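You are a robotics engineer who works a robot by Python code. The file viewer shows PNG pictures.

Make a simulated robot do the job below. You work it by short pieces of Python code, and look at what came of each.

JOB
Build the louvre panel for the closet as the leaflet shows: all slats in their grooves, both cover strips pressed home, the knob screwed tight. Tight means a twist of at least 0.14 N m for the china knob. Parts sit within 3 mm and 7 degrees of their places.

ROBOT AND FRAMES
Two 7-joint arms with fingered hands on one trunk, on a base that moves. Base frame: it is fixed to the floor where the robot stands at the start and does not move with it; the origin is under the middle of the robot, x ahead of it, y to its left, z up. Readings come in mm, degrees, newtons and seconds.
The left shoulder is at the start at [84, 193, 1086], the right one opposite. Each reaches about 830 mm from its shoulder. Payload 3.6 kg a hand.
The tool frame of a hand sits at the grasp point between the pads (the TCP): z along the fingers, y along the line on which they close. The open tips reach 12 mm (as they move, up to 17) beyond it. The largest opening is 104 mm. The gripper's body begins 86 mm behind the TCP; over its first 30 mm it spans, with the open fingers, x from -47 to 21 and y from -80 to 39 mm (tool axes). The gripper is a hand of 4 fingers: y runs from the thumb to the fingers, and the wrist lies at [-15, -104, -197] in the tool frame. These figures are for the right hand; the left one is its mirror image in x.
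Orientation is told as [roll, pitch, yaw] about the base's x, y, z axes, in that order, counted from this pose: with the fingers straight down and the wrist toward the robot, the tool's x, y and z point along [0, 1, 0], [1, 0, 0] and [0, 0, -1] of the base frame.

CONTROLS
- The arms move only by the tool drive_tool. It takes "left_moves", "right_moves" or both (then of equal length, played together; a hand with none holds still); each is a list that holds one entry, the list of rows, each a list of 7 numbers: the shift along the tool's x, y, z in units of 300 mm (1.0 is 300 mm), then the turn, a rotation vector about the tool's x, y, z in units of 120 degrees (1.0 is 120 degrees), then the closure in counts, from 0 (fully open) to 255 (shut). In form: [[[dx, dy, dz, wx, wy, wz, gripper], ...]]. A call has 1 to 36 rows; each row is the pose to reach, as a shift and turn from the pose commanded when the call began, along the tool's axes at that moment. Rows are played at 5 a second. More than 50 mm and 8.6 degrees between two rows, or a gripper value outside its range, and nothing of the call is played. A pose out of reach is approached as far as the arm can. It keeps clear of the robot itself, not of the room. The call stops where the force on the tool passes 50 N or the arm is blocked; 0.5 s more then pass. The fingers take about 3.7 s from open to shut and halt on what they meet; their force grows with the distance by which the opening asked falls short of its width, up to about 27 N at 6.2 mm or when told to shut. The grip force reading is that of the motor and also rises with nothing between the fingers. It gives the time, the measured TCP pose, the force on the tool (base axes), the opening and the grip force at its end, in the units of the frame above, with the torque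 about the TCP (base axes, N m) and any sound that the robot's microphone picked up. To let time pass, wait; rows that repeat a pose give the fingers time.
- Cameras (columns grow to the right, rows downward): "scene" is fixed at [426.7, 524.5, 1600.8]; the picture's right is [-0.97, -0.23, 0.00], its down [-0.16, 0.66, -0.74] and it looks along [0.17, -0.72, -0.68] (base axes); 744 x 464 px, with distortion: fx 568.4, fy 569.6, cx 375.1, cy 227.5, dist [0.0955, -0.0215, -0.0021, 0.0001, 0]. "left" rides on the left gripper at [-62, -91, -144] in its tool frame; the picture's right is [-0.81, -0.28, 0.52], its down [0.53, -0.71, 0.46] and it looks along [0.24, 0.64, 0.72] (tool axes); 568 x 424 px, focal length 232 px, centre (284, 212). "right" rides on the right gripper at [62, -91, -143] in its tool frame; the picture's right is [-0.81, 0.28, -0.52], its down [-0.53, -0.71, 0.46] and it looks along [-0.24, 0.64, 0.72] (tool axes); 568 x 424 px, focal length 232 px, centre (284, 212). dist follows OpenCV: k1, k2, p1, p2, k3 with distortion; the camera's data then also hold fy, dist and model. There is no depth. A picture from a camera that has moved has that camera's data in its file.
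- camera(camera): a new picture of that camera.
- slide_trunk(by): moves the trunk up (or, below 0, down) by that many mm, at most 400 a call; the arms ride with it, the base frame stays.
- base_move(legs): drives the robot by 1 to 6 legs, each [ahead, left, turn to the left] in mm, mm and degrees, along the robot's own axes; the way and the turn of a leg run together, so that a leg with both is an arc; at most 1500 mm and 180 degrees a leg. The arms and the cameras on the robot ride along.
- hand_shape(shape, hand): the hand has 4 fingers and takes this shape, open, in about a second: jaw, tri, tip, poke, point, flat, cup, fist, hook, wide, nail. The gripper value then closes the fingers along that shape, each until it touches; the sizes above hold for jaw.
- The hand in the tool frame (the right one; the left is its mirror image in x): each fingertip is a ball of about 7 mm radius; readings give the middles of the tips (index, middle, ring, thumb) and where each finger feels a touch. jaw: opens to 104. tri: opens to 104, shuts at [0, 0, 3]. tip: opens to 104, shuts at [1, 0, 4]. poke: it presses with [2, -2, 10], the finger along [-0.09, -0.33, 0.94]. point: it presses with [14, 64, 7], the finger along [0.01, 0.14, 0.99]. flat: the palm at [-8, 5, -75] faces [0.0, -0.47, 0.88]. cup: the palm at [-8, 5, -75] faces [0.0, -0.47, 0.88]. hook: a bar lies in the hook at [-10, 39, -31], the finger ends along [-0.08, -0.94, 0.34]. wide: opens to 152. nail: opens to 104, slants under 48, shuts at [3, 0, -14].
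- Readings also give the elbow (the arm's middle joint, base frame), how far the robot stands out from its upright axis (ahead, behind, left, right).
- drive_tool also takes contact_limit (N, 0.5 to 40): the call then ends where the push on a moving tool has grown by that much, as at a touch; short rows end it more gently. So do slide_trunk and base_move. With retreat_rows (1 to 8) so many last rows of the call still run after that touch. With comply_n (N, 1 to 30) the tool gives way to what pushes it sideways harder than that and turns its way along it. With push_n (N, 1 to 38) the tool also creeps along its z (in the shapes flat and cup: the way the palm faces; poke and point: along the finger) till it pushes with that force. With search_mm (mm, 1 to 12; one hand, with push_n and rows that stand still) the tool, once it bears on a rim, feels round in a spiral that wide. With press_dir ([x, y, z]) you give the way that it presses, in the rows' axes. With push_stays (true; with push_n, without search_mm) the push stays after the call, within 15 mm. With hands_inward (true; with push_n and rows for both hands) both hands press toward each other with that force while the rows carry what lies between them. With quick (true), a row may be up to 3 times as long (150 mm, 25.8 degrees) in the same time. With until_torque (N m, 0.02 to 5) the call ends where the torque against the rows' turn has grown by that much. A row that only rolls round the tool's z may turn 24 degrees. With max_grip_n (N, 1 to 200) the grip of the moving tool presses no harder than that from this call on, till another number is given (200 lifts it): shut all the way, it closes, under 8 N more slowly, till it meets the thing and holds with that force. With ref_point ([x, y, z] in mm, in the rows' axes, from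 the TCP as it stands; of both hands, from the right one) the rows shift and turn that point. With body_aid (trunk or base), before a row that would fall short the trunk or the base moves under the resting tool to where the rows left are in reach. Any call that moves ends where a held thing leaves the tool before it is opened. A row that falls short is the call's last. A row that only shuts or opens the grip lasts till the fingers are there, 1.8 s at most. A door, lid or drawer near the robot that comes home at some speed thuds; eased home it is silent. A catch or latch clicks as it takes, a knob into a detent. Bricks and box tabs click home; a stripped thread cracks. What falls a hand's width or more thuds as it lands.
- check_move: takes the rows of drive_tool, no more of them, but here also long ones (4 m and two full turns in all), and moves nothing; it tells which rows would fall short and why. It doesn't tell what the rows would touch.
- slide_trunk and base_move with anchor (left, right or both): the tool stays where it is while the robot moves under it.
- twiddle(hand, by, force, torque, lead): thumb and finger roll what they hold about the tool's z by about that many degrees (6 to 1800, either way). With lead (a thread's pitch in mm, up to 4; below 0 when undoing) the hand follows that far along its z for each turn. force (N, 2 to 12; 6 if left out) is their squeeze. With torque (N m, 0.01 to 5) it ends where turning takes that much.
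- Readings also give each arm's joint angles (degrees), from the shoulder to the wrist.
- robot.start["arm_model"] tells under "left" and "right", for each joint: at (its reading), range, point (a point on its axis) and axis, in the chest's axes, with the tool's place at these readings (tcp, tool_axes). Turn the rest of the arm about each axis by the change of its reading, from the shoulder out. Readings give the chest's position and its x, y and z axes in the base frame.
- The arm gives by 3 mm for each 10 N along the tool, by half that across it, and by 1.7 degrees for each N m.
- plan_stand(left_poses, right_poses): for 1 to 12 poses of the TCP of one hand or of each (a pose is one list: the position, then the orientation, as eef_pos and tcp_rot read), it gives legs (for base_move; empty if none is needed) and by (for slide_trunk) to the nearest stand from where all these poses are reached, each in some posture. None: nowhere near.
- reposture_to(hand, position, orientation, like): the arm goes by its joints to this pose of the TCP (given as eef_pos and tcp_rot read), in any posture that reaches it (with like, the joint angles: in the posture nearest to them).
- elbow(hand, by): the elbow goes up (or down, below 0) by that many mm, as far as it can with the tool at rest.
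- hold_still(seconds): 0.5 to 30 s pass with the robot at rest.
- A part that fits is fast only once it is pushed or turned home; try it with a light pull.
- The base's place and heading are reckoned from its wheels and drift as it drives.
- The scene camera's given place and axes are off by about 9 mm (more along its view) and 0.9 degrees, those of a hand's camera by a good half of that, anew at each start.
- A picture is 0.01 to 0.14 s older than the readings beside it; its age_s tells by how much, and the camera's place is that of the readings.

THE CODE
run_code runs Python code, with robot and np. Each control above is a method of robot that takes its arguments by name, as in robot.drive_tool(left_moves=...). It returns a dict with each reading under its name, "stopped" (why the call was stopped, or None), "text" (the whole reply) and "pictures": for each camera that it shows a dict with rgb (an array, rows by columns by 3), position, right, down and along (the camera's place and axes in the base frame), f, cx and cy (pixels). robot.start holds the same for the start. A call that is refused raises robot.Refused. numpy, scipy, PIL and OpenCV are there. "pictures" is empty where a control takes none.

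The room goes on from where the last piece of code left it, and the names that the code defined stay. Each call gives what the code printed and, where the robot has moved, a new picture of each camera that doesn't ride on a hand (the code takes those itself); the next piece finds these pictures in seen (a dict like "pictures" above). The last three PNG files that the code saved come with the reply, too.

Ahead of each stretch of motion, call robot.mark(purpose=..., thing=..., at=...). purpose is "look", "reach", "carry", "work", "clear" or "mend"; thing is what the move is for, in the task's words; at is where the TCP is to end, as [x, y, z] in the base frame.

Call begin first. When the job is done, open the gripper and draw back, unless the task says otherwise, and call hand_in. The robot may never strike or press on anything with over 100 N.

Request:
begin()

```text
The code runs in /workdir/runs/start0.
time: 0.0
left_eef_pos: [450.3, 2.1, 1032.9]
left_tcp_rot: [0.0, 0.1, 0.0]
left_contact_force: [0.3, 0.3, 0.7]
left_wrist_torque: [0.04, 0.0, -0.01]
left_width: 103.9
left_finger_force: 0.0
left_shape: jaw
left_fingertips: [[-5.5, 58.1, 2.9], [10.9, 59.2, 4.0], [27.2, 60.1, 0.0], [-0.3, -58.5, 1.9]]
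left_joint angles: [127.1, 21.1, -64.0, 121.0, 67.7, -115.2, 87.6]
left_elbow: [380.7, 282.0, 1117.0]
right_eef_pos: [279.5, -396.8, 1114.8]
right_tcp_rot: [0.0, 0.0, 0.0]
right_contact_force: [-0.3, 0.2, -0.1]
right_wrist_torque: [-0.01, -0.03, -0.02]
right_width: 103.8
right_finger_force: 0.2
right_shape: jaw
right_fingertips: [[5.6, 57.9, 3.2], [-11.2, 58.7, 4.1], [-27.5, 59.3, 0.0], [-0.5, -60.1, 2.4]]
right_joint angles: [-3.1, 78.9, 102.8, 125.4, 105.1, -115.2, 27.3]
right_elbow: [62.5, -503.0, 1063.8]
trunk travel left (down, up): [-316.0, 220.0]
robot x, y, heading: [-1.3, -3.5, -0.1]
stands out: [526.0, 281.0, 348.0, 568.0]
chest position: [66.4, 0.5, 1096.7]
chest axes: [[0.8345, 0.0, -0.551], [0.0, 1.0, 0.0], [0.551, 0.0, 0.8345]]
at 0 s; pictures: scene
```

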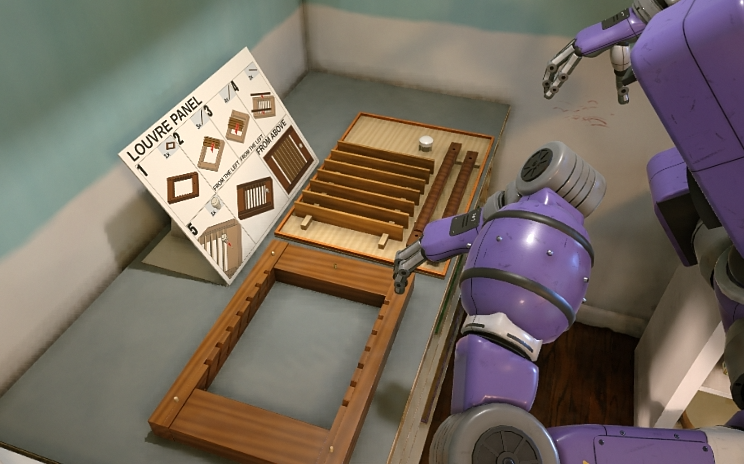

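```python
from PIL import Image
import cv2, os, json
print(robot.start.keys())
print(robot.start['arm_model'])
def save(p,name,scale=1,crop=None):
    im=Image.fromarray(p['rgb'])
    if crop: im=im.crop(crop)
    if scale!=1: im=im.resize((int(im.width*scale),int(im.height*scale)),Image.LANCZOS)
    im.save(name)
S=robot.camera(camera='scene')['pictures']['scene']
L=robot.camera(camera='left')['pictures']['left']
R=robot.camera(camera='right')['pictures']['right']
for p in (S,L,R): print({k:v for k,v in p.items() if k!='rgb'})
save(S,'leaf.png',5,(110,35,330,295))
save(L,'L.png',2);save(R,'R.png',2)
```

```text
dict_keys(['stopped', 'text', 'time', 'left_eef_pos', 'left_tcp_rot', 'left_contact_force', 'left_wrist_torque', 'left_width', 'left_finger_force', 'left_shape', 'left_fingertips', 'left_joint angles', 'left_elbow', 'right_eef_pos', 'right_tcp_rot', 'right_contact_force', 'right_wrist_torque', 'right_width', 'right_finger_force', 'right_shape', 'right_fingertips', 'right_joint angles', 'right_elbow', 'trunk travel left (down, up)', 'robot x, y, heading', 'stands out', 'chest position', 'chest axes', 'pictures', 'arm_model'])
{'left': {'at': [127.05, 21.1, -64.02, 120.99, 67.71, -115.17, 87.64], 'range': [[-66.0, 170.0], [-23.0, 147.0], [-147.0, 147.0], [2.0, 144.0], [-164.0, 164.0], [-115.0, 115.0], [-172.0, 172.0]], 'point': [[20.0, 124.6, 0.0], [20.0, 192.6, 0.0], [89.7, 226.3, 52.6], [252.1, 280.5, 191.3], [234.9, 193.5, 229.8], [158.9, 16.4, 264.6], [210.7, 16.4, 246.2]], 'axis': [[0.0, -1.0, 0.0], [-0.6025, 0.0, 0.7981], [-0.7446, -0.36, -0.5621], [0.6675, -0.4087, -0.6224], [0.3882, 0.9043, -0.1775], [-0.3347, -0.0411, -0.9414], [-0.9422, 0.0, 0.335]], 'slides': [False, False, False, False, False, False, False], 'tcp': [354.7, 1.4, 157.5], 'tool_axes': [[0.0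, 1.0, 0.0001], [0.8346, -0.0001, 0.5509], [0.5509, 0.0001, -0.8346]]}, 'right': {'at': [-3.15, 78.91, 102.79, 125.37, 105.07, -115.17, 27.3], 'range': [[-66.0, 170.0], [-23.0, 147.0], [-147.0, 147.0], [2.0, 144.0], [-164.0, 164.0], [-115.0, 115.0], [-172.0, 172.0]], 'point': [[20.0, -124.6, 0.0], [20.0, -192.6, 0.0], [19.0, -284.5, -18.0], [11.8, -504.3, -31.7], [-3.4, -492.5, 63.0], [-29.1, -411.2, 239.3], [22.7, -411.2, 220.9]], 'axis': [[0.0, -1.0, 0.0], [-0.9985, 0.0, 0.0549], [-0.0106, -0.9813, -0.1921], [-0.9856, 0.0426, -0.1634], [-0.1313, 0.4151, 0.9003], [0.1537, -0.8886, 0.4321], [0.9422, 0.0001, -0.3349]], 'slides': [False, False, False, False, False, False, False], 'tcp': [166.7, -396.2, 132.3], 'tool_axes': [[-0.0001, 1.0, -0.0001], [0.8345, 0.0001, 0.5509], [0.5509, 0.0, -0.8345]]}}
{'position': array([ 426.7,  524.5, 1600.8]), 'right': array([-0.9733, -0.2295,  0.    ]), 'down': array([-0.1556,  0.6599, -0.7351]), 'along': array([ 0.1687, -0.7155, -0.678 ]), 'f': 568.4, 'cx': 375.1, 'cy': 227.5, 'fy': 569.6, 'dist': array([ 0.0955, -0.0215, -0.0021,  0.0001,  0.    ]), 'model': 'radial', 'age_s': 0.043}
{'position': array([ 359.5,  -61. , 1176.3]), 'right': array([-0.275 , -0.8108, -0.5167]), 'down': array([-0.7129,  0.5326, -0.4563]), 'along': array([ 0.6451,  0.2429, -0.7244]), 'f': 232.1, 'cx': 284.0, 'cy': 212.0, 'age_s': 0.034}
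{'position': array([ 189.8, -332.8, 1259.4]), 'right': array([ 0.2741, -0.8112,  0.5166]), 'down': array([-0.7141, -0.5315, -0.4557]), 'along': array([ 0.6442, -0.2441, -0.7249]), 'f': 232.1, 'cx': 284.0, 'cy': 212.0, 'age_s': 0.022}
at 0 s; pictures: leaf.png, L.png, R.png
```

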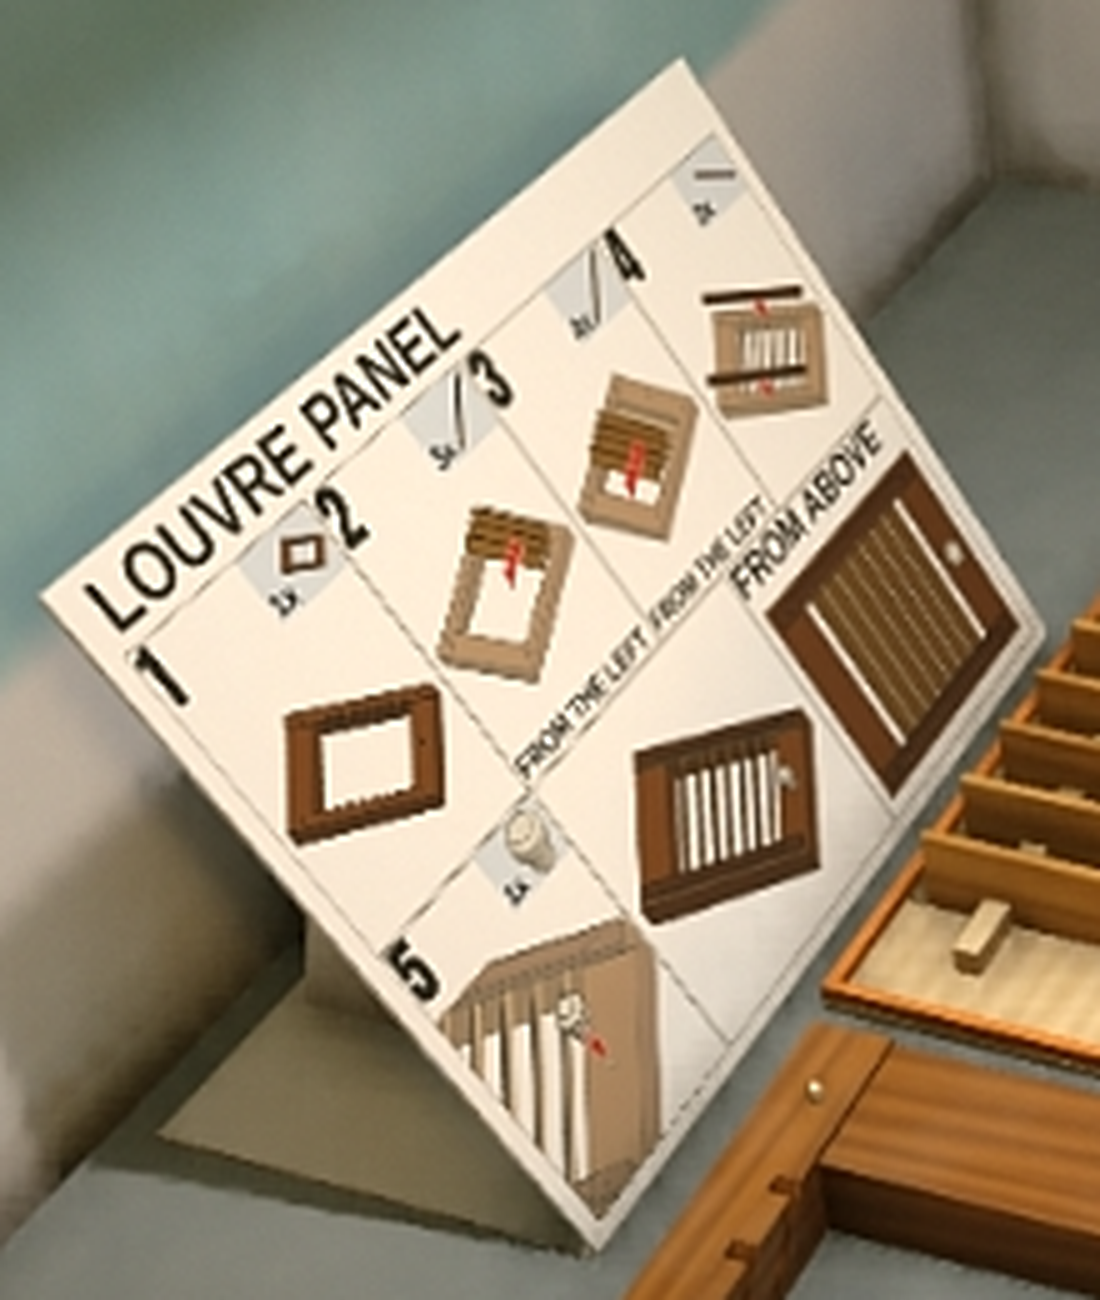

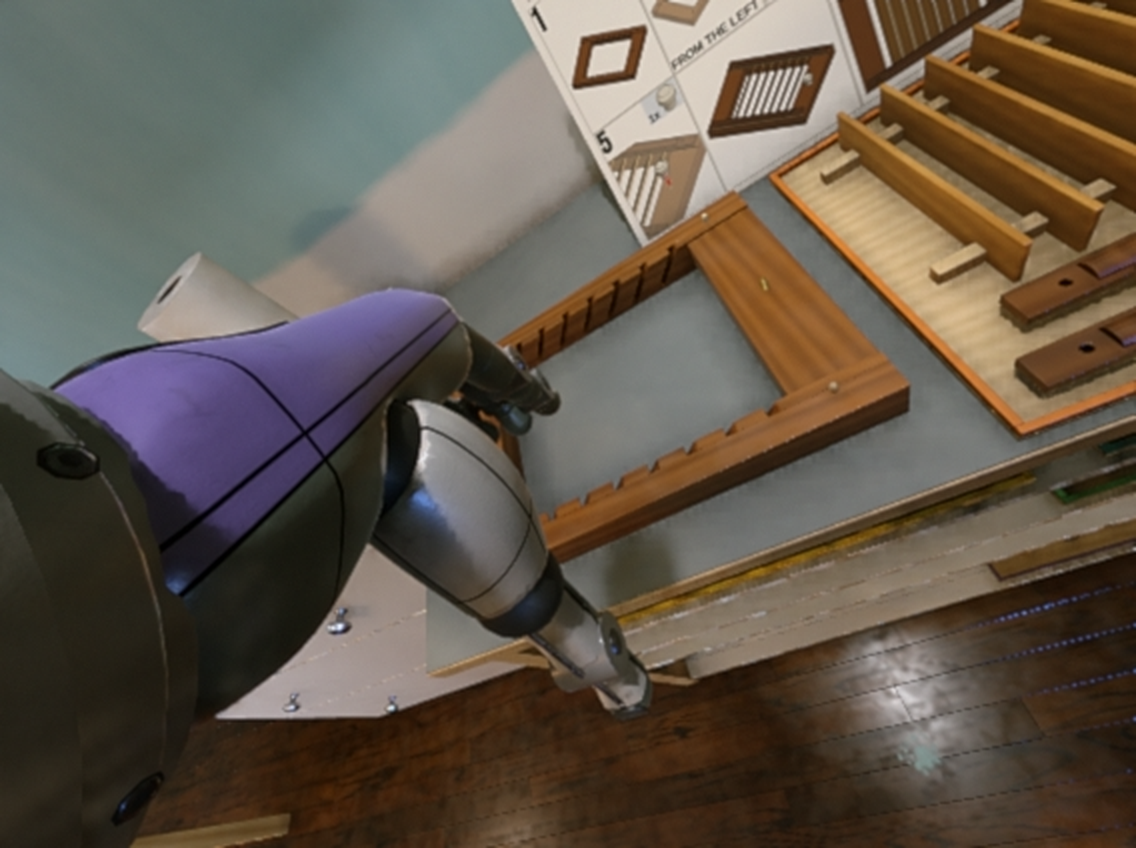

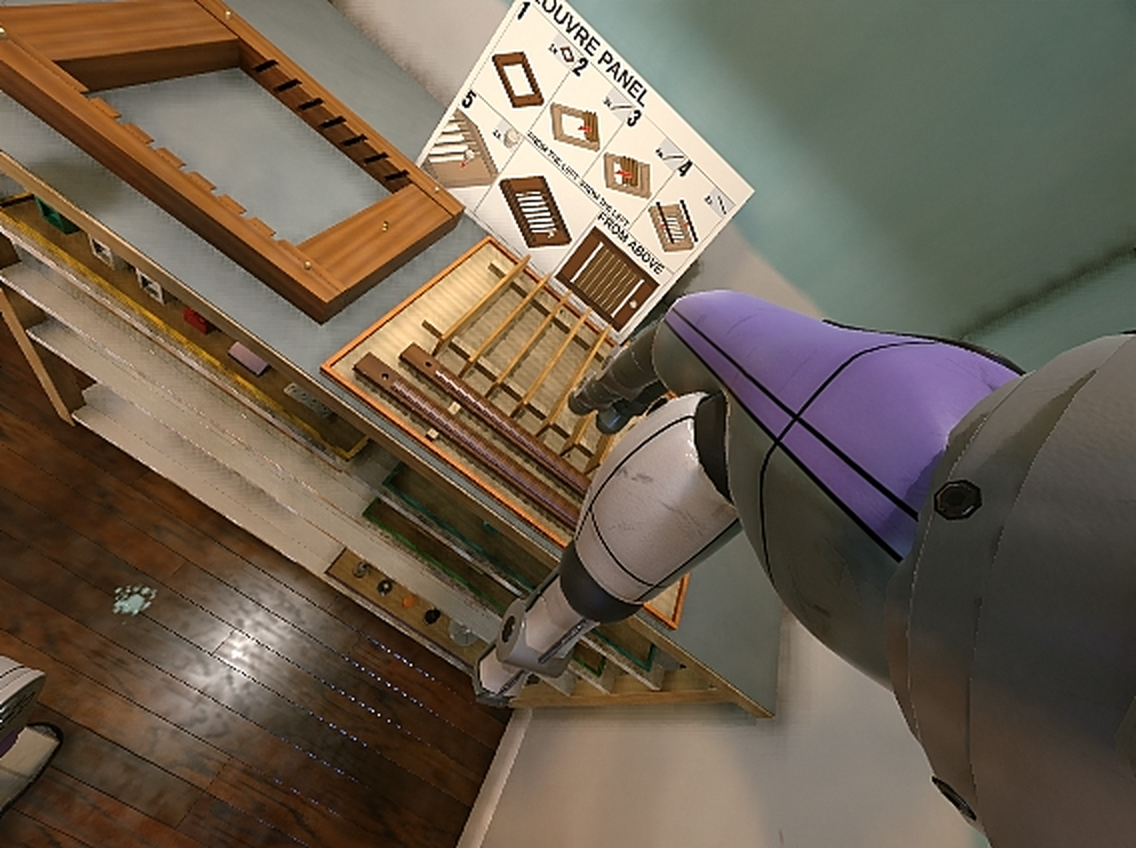

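```python
save(S,'a.png',4,(135,225,435,464))
save(S,'b.png',5,(265,100,505,290))
save(L,'c.png',4,(230,0,568,290))
```

```text
at 0 s; pictures: a.png, b.png, c.png
```

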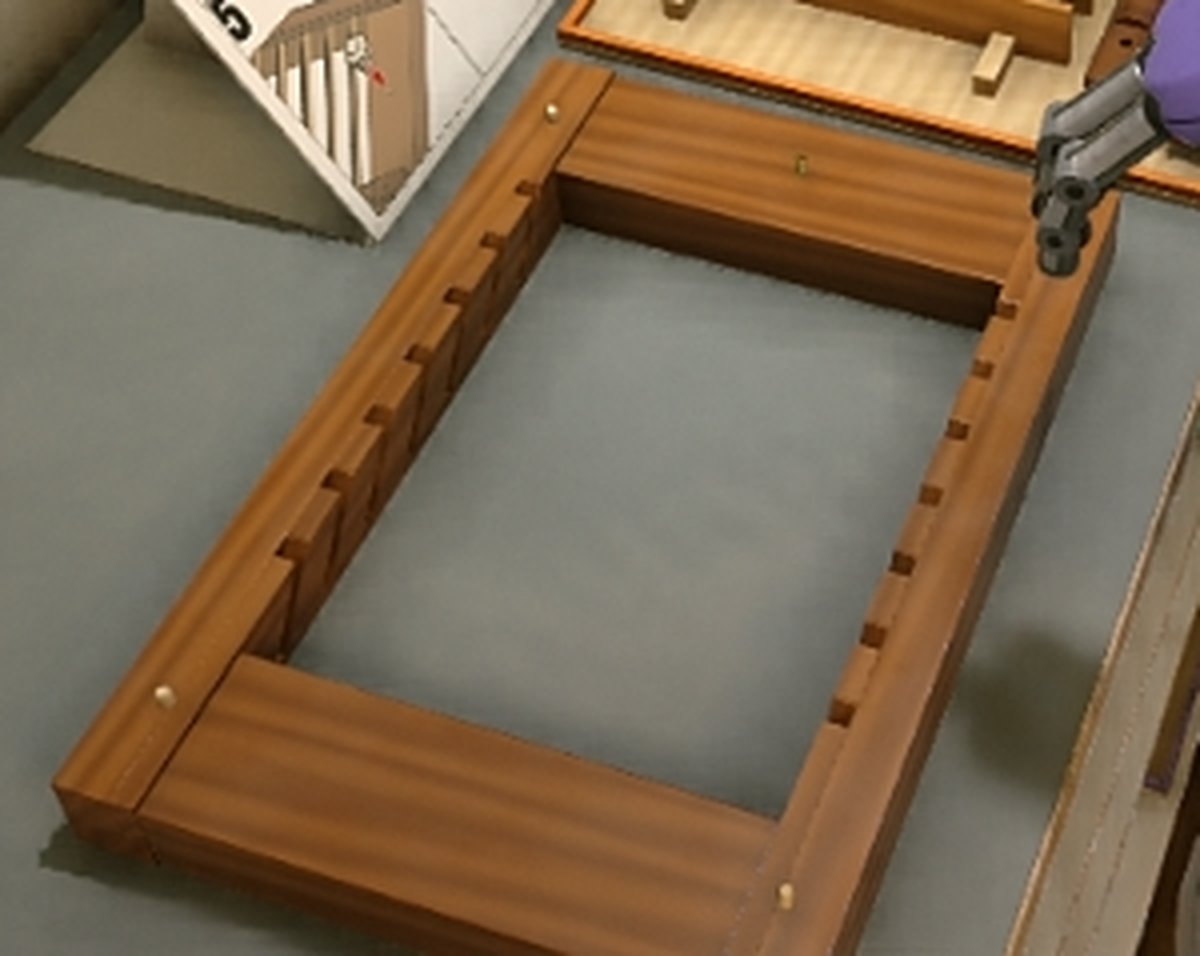

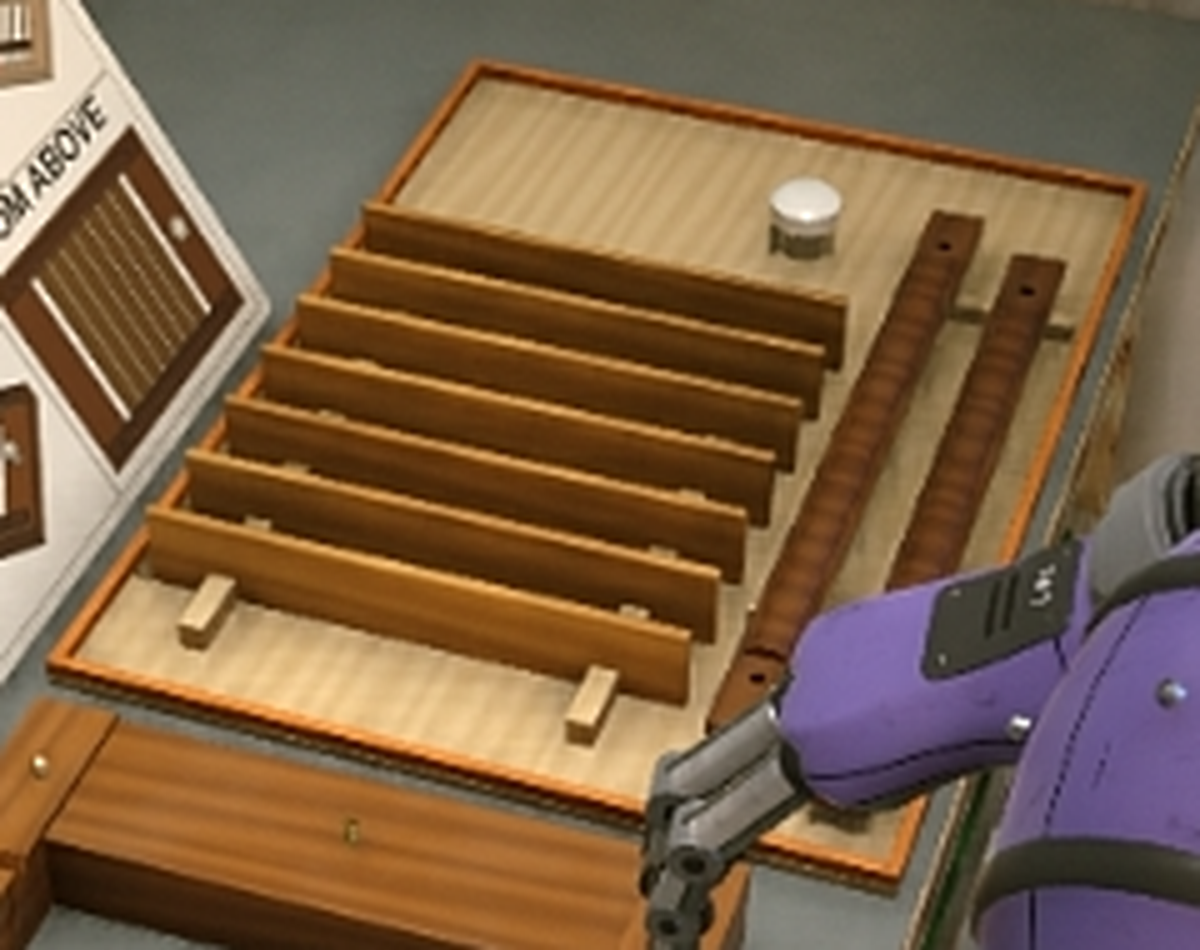

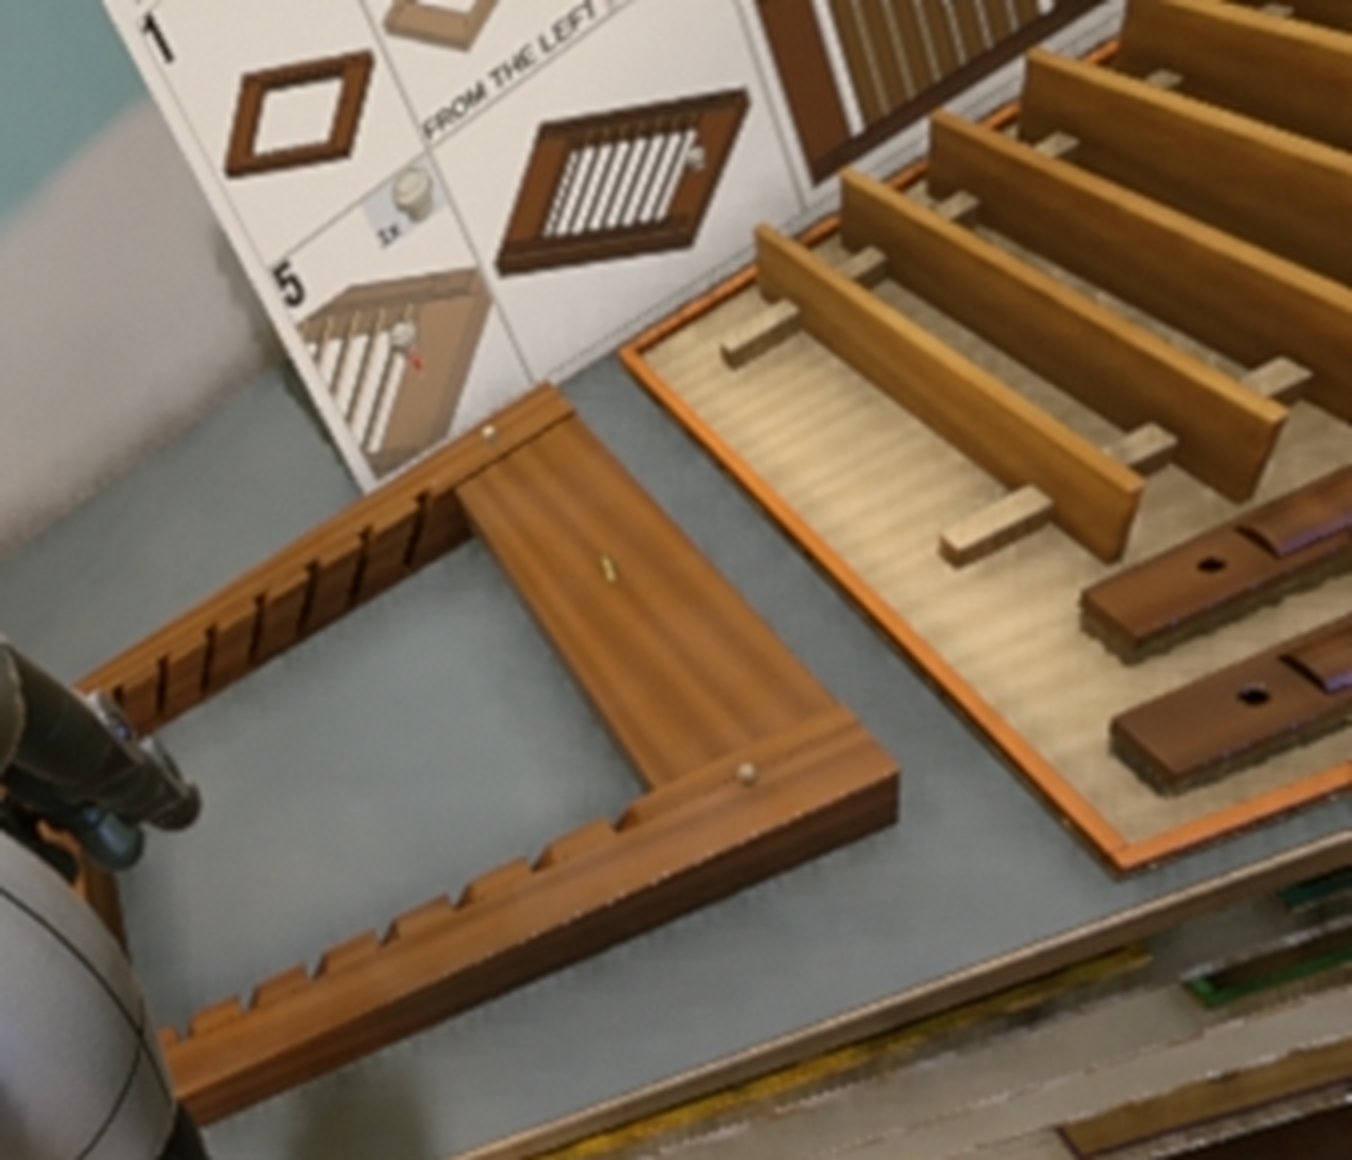

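```python
save(R,'a.png',6,(0,0,240,170))
save(R,'b.png',6,(150,105,355,325))
def rect(p,src,w,h):
    M=cv2.getPerspectiveTransform(np.float32(src),np.float32([[0,0],[w,0],[w,h],[0,h]]))
    return cv2.warpPerspective(p['rgb'],M,(w,h),flags=cv2.INTER_LANCZOS4)
src=np.array([[40,597],[682,58],[1047,632],[597,1250]])/5+[110,35]-0.5
Image.fromarray(rect(S,src,1400,1000)).save('c.png')
```

```text
at 0 s; pictures: a.png, b.png, c.png
```

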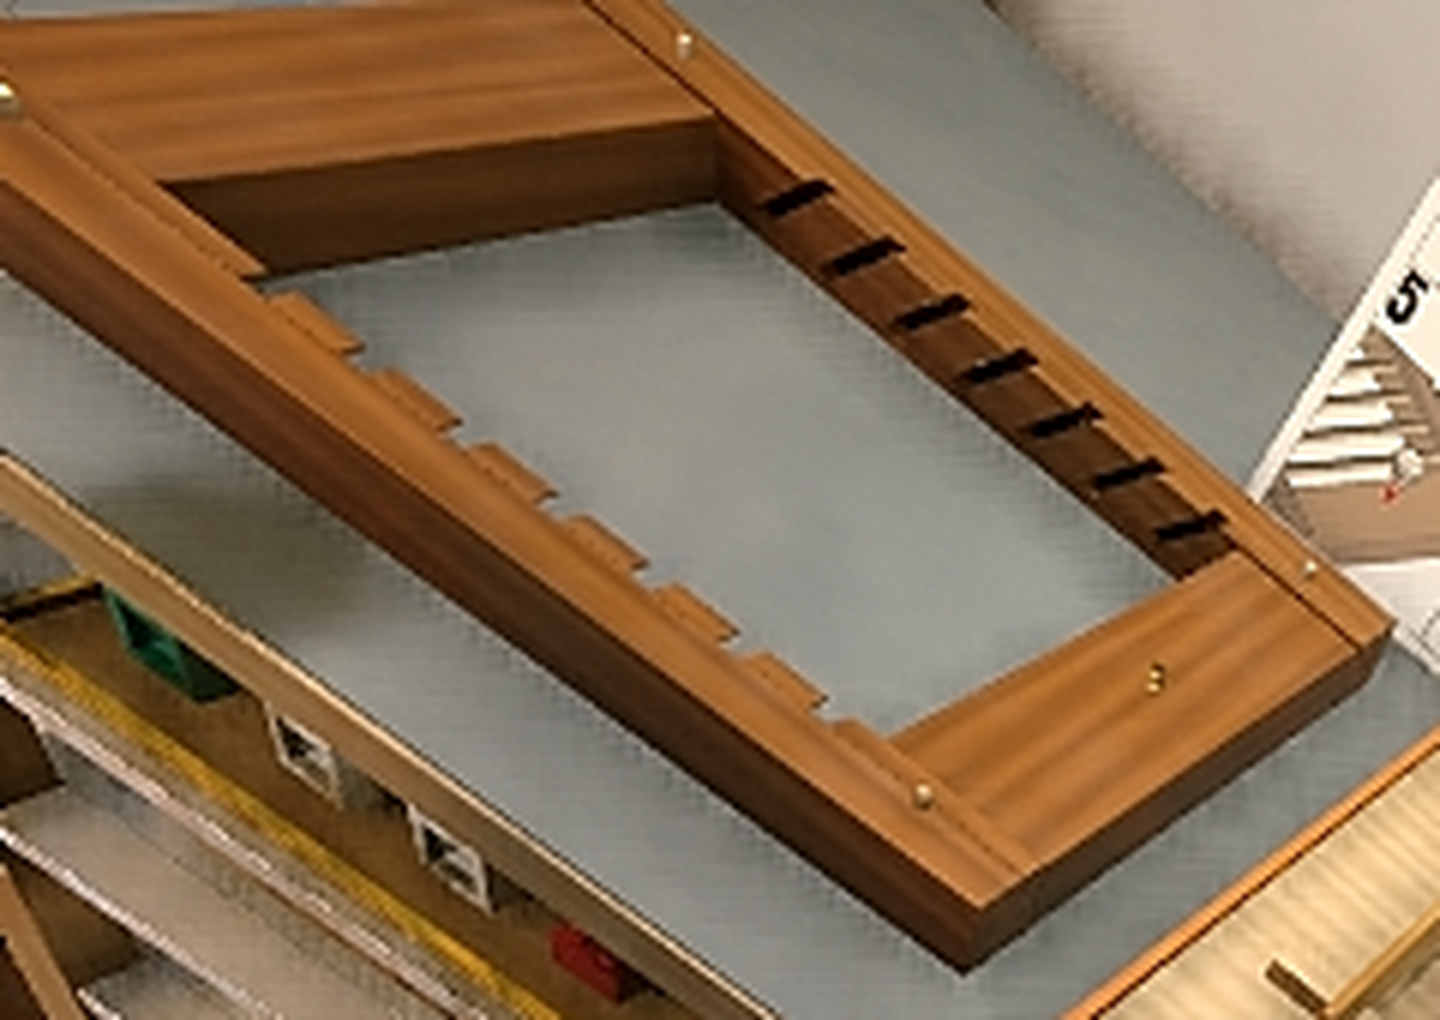

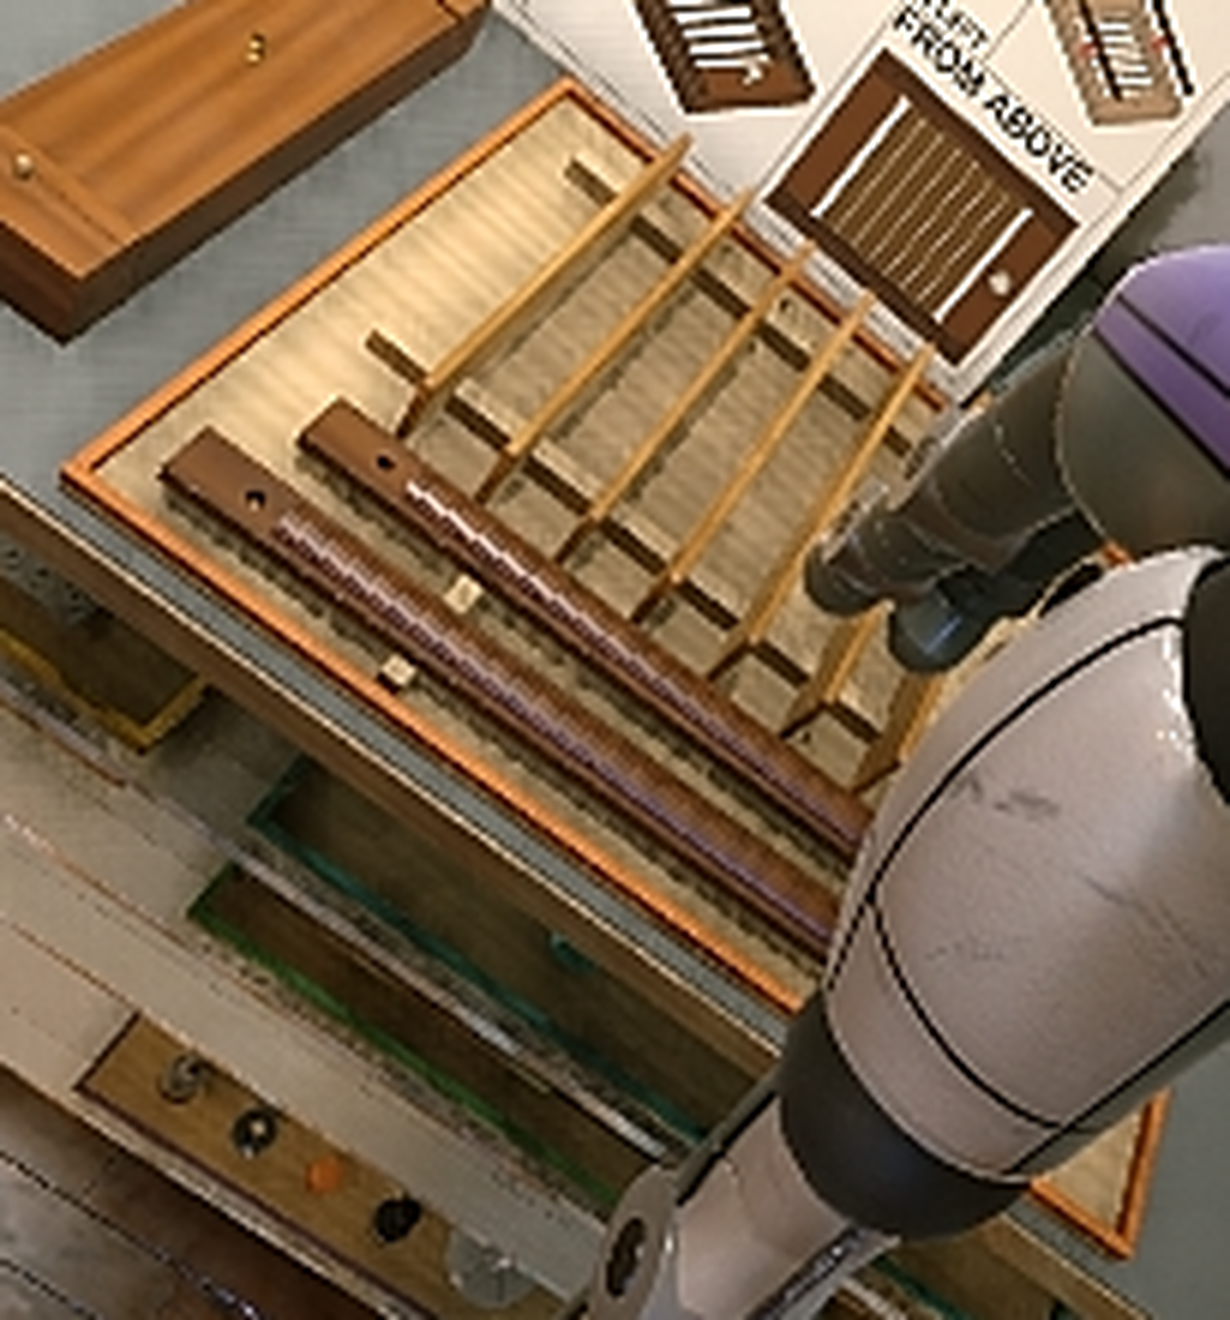

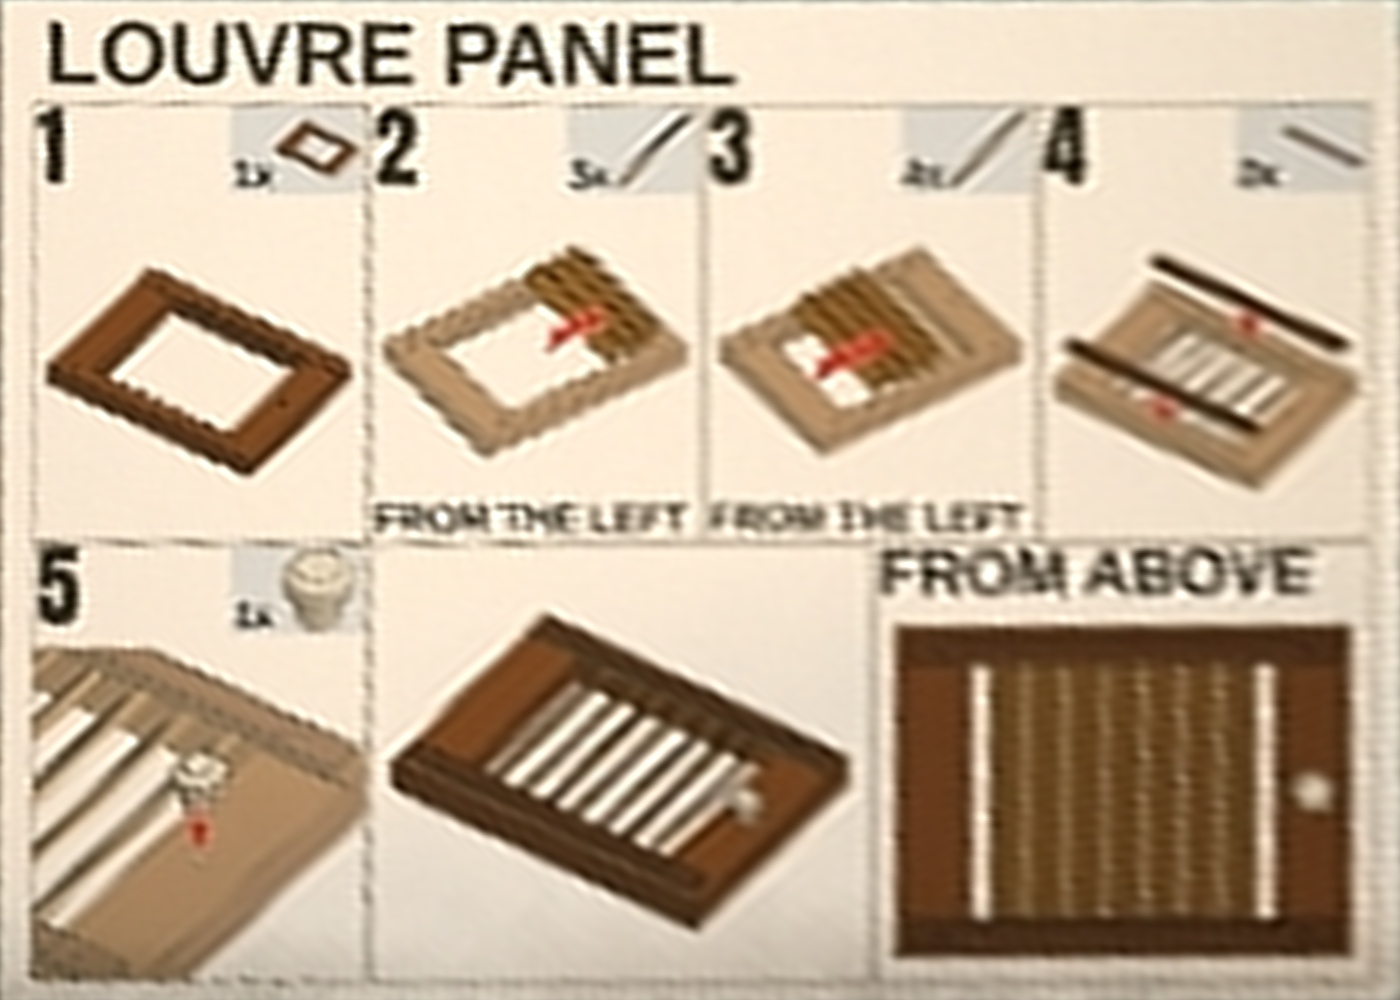

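```python
from scipy.spatial.transform import Rotation as Rot
from scipy.optimize import least_squares
np.set_printoptions(precision=2,suppress=True,linewidth=160)
P={'S0':dict(S,cam='scene'),'L0':dict(L,cam='left'),'R0':dict(R,cam='right')}
corr={'scene':np.zeros(6),'left':np.zeros(6),'right':np.zeros(6)}
def campose(p,c=None):
    c=corr[p['cam']] if c is None else c
    Rm=np.stack([p['right'],p['down'],p['along']],1)
    u,_,vt=np.linalg.svd(Rm);Rm=u@vt
    return p['position']+Rm@c[:3], Rm@Rot.from_rotvec(np.radians(c[3:])).as_matrix()
def proj(p,X,c=None):
    o,Rm=campose(p,c)
    q=(np.asarray(X,float)-o)@Rm
    x=q[...,0]/q[...,2];y=q[...,1]/q[...,2]
    if 'dist' in p:
        k1,k2,p1,p2,k3=p['dist'];r2=x*x+y*y;g=1+k1*r2+k2*r2*r2
        x,y=x*g+2*p1*x*y+p2*(r2+2*x*x), y*g+p1*(r2+2*y*y)+2*p2*x*y
    return np.stack([p['f']*x+p['cx'],p.get('fy',p['f'])*y+p['cy']],-1)
def ray(p,uv,c=None):
    o,Rm=campose(p,c)
    K=np.array([[p['f'],0,p['cx']],[0,p.get('fy',p['f']),p['cy']],[0,0,1]])
    xy=cv2.undistortPoints(np.array([[uv]],float),K,np.array(p.get('dist',np.zeros(5))))[0,0]
    d=Rm@np.r_[xy,1];return o,d/np.linalg.norm(d)
def onz(p,uv,z):
    o,d=ray(p,uv);return o+d*(z-o[2])/d[2]
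obs=[]
def add(pic,off,sc,d,sig=0.5):
    for k,v in d.items(): obs.append((pic,k,np.array(v)/sc+off,sig))
add('S0',(135,225),4,dict(FR=(548,58),FL=(53,785),iFR=(553,171),iNR=(1000,286),iFL=(243,652),iNL=(780,822),dFR=(551,111),dFL=(164,695),dNL=(786,894),stud=(801,165),iFRb=(563,223)))
add('L0',(230,0),4,dict(FR=(548,381),NR=(898,770),NRb=(897,822),iFR=(456,490),iNR=(655,790),dFR=(488,432),dNR=(747,772),stud=(608,570),tFL=(618,350),tNL=(1120,868),s1f=(760,226),s1n=(1138,487),s2f=(847,171),s2n=(1280,418),s3f=(938,111),s4f=(1033,50),h1L=(1211,565),h2L=(1253,696)))
add('R0',(0,0),6,dict(FR=(1393,622),NR=(978,910),NRb=(964,974),iFR=(1235,548),iNR=(885,740),iFL=(716,114),iNL=(160,183),dFR=(1310,568),dNR=(923,795),dFL=(684,42),dNL=(5,97),stud=(1155,680)))
add('S0',(265,100),5,dict(tFL=(48,660),tNL=(897,877),tNR=(1147,185),s1f=(148,508),s1n=(690,635),s2f=(188,452),s2n=(720,572),s3f=(227,398),s4f=(264,346),s5f=(299,297),s3n=(747,512),s4n=(774,455),s5n=(800,402),s6n=(825,349),h1L=(757,678)))
add('R0',(150,105),6,dict(tFL=(568,78),tNL=(62,470),tNR=(1132,1245),s1f=(688,138),s1n=(428,385),s2f=(750,190),s2n=(510,455),s3f=(812,243),s4f=(872,294),s5f=(930,345),s3n=(593,517),s4n=(675,581),s5n=(751,643),s6n=(829,702),h1L=(384,461),h2L=(256,497)))
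def tri(lst):
    A=np.zeros((3,3));b=np.zeros(3)
    for p,uv in lst:
        o,d=ray(p,uv);M=np.eye(3)-np.outer(d,d);A+=M;b+=M@o
    return np.linalg.solve(A,b)
prior={'scene':np.array([5,5,8,.5,.5,.5]),'left':np.array([3,3,4,.3,.3,.3]),'right':np.array([3,3,4,.3,.3,.3])}
def ba(level=[],verbose=True):
    global pts
    names=sorted({k for _,k,_,_ in obs if sum(o[1]==k for o in obs)>1})
    X0=np.array([tri([(P[o[0]],o[2]) for o in obs if o[1]==k]) for k in names])
    cams=list(corr);ix={k:i for i,k in enumerate(names)}
    grp={pic:[o for o in obs if o[0]==pic and o[1] in ix] for pic in P}
    grp={k:v for k,v in grp.items() if v}
    def f(x):
        c={k:x[6*i:6*i+6] for i,k in enumerate(cams)};X=x[18:].reshape(-1,3)
        r=[c[k]/prior[k] for k in cams]
        for pic,g in grp.items():
            r.append(((proj(P[pic],X[[ix[o[1]] for o in g]],c[P[pic]['cam']])-np.array([o[2] for o in g]))/np.array([o[3] for o in g])[:,None]).ravel())
        for lv in level:
            z=X[[ix[k] for k in lv if k in ix],2];r.append((z-z.mean())/0.3)
        return np.concatenate(r)
    s=least_squares(f,np.r_[np.concatenate([corr[k] for k in cams]),X0.ravel()],loss='soft_l1')
    for i,k in enumerate(cams):corr[k]=s.x[6*i:6*i+6]
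    pts={k:s.x[18:].reshape(-1,3)[i] for k,i in ix.items()}
    if verbose:
        print(corr,np.sqrt(np.mean(s.fun**2)))
        for k in names:print(k,pts[k],[np.round(np.linalg.norm(proj(P[o[0]],pts[k])-o[2]),1).item() for o in obs if o[1]==k])
levels=[['FR','NR','iFR','iNR','iFL','iNL'],['dFR','dNR','dFL','dNL'],['tFL','tNL','tNR'],['s%d%s'%(i,e) for i in range(1,8) for e in 'fn']]
ba(levels)
```

```text
{'scene': array([-0.7 , -1.07,  2.32,  0.3 ,  0.25,  0.28]), 'left': array([-0.21, -0.36,  1.81, -0.57, -0.01, -0.  ]), 'right': array([-0.35,  0.65, -2.26, -0.03,  0.17, -0.32])} 0.43713939723796347
FR [ 800.04 -210.33  840.72] [0.2, 0.2, 0.4]
NR [ 515.98 -182.75  840.75] [0.2, 0.2]
NRb [ 515.29 -182.63  805.26] [0.0, 0.1]
dFL [812.22 144.65 849.  ] [0.1, 0.2]
dFR [ 782.77 -169.62  848.99] [0.2, 0.3, 0.3]
dNL [570.34 168.65 849.03] [0.1, 0.1]
dNR [ 539.1  -145.98  849.  ] [0.1, 0.2]
h1L [ 531.69 -297.57  827.99] [0.1, 0.2, 0.2]
h2L [ 487.35 -270.11  828.08] [0.1, 0.1]
iFL [796.31 118.6  840.78] [0.1, 0.3]
iFR [ 771.45 -140.52  840.7 ] [0.2, 0.3, 0.2]
iNL [582.11 139.86 840.73] [0.5, 1.0]
iNR [ 557.19 -119.94  840.64] [0.7, 0.3, 0.2]
s1f [ 792.08 -322.19  846.73] [0.0, 0.1, 0.2]
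s1n [ 559.41 -295.34  846.77] [0.0, 0.1, 0.1]
s2f [ 787.44 -361.37  846.74] [0.2, 0.2, 0.1]
s2n [ 554.57 -334.09  846.73] [0.2, 0.4, 0.6]
s3f [ 783.13 -401.    846.75] [0.1, 0.2, 0.1]
s3n [ 550.37 -374.1   846.76] [0.3, 0.2]
s4f [ 778.68 -439.75  846.76] [0.0, 0.1, 0.1]
s4n [ 545.89 -414.08  846.75] [0.1, 0.1]
s5f [ 773.98 -478.71  846.74] [0.1, 0.1]
s5n [ 540.92 -452.71  846.73] [0.1, 0.2]
s6n [ 536.65 -492.6   846.75] [0.0, 0.1]
stud [ 660.14 -163.48  845.98] [0.4, 0.3, 0.1]
tFL [ 815.73 -256.18  816.03] [0.7, 0.3, 0.2]
tNL [ 463.85 -214.14  815.95] [0.3, 0.2, 0.4]
tNR [ 409.32 -702.98  816.01] [0.8, 1.0]
at 0 s; pictures: none, as the robot has not moved
```

```python
from PIL import ImageDraw
def frame_axes():
    global FO,FU,FV
    FO=(pts['dFL']+pts['dFR']+pts['dNL']+pts['dNR'])/4;FO[2]=pts['iFR'][2]
    v=pts['dFL']-pts['dFR']+pts['dNL']-pts['dNR'];u=pts['dFL']+pts['dFR']-pts['dNL']-pts['dNR']
    print(FO,np.degrees(np.arctan2(-v[0],v[1])),np.degrees(np.arctan2(u[1],u[0])),np.linalg.norm(v)/2,np.linalg.norm(u)/2)
    a=np.arctan2(-v[0]+u[1],v[1]+u[0]);FU=np.array([np.cos(a),np.sin(a),0]);FV=np.array([-np.sin(a),np.cos(a),0])
frame_axes();Z=np.array([0,0,1.])
def ortho(p,o,a,b,ra,rb,sc=4,grid=10,lab=2):
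    # picture right = a, up = b
    aa=np.arange(ra[0],ra[1],1/sc)+.5/sc;bb=np.arange(rb[1],rb[0],-1/sc)-.5/sc
    X=o+aa[None,:,None]*a+bb[:,None,None]*b
    uv=(proj(p,X)-0.5).astype(np.float32)
    im=Image.fromarray(cv2.remap(p['rgb'],uv[...,0],uv[...,1],cv2.INTER_CUBIC))
    d=ImageDraw.Draw(im)
    if grid:
        for x in range(int(np.ceil(ra[0]/grid)),int(ra[1]//grid)+1):
            for y in range(int(np.ceil(rb[0]/grid)),int(rb[1]//grid)+1):
                px,py=(x*grid-ra[0])*sc,(rb[1]-y*grid)*sc
                d.ellipse([px-1,py-1,px+1,py+1],fill=(0,255,255))
            if x%lab==0:d.text(((x*grid-ra[0])*sc-6,0),str(x*grid),fill=(255,255,0))
        for y in range(int(np.ceil(rb[0]/grid)),int(rb[1]//grid)+1):
            if y%lab==0:d.text((0,(rb[1]-y*grid)*sc-5),str(y*grid),fill=(255,255,0))
    return im
def stack(ims,name,h=False):
    W=sum(i.width for i in ims) if h else max(i.width for i in ims);H=max(i.height for i in ims) if h else sum(i.height for i in ims)
    o=Image.new('RGB',(W,H));k=0
    for i in ims:
        o.paste(i,(k,0) if h else (0,k));k+=i.width if h else i.height
    o.save(name)
for k in ['FR','NR','iFR','iNR','iFL','iNL','stud']:print(k,(pts[k]-FO)@np.stack([FU,FV,Z],1))
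stack([ortho(P[k],FO+107.5*FU,FV,Z,(-150,150),(-42,12),5) for k in P],'a.png')
stack([ortho(P[k],FO,FV,-FU,(-150,150),r,5) for k in P for r in ((-135,-95),(95,135))],'b.png')
```

```text
[676.11  -0.57 840.7 ] -5.513469288873056 -5.603074765226554 315.9099575724209 243.9411836353239
FR [ 143.65 -196.78    0.02]
NR [-141.75 -196.82    0.04]
iFR [ 108.44 -130.07    0.  ]
iNR [-106.81 -130.31   -0.07]
iFL [108.11 130.24   0.07]
iNL [-107.14  130.68    0.03]
stud [  -0.13 -163.69    5.28]
at 0 s; pictures: a.png, b.png
```

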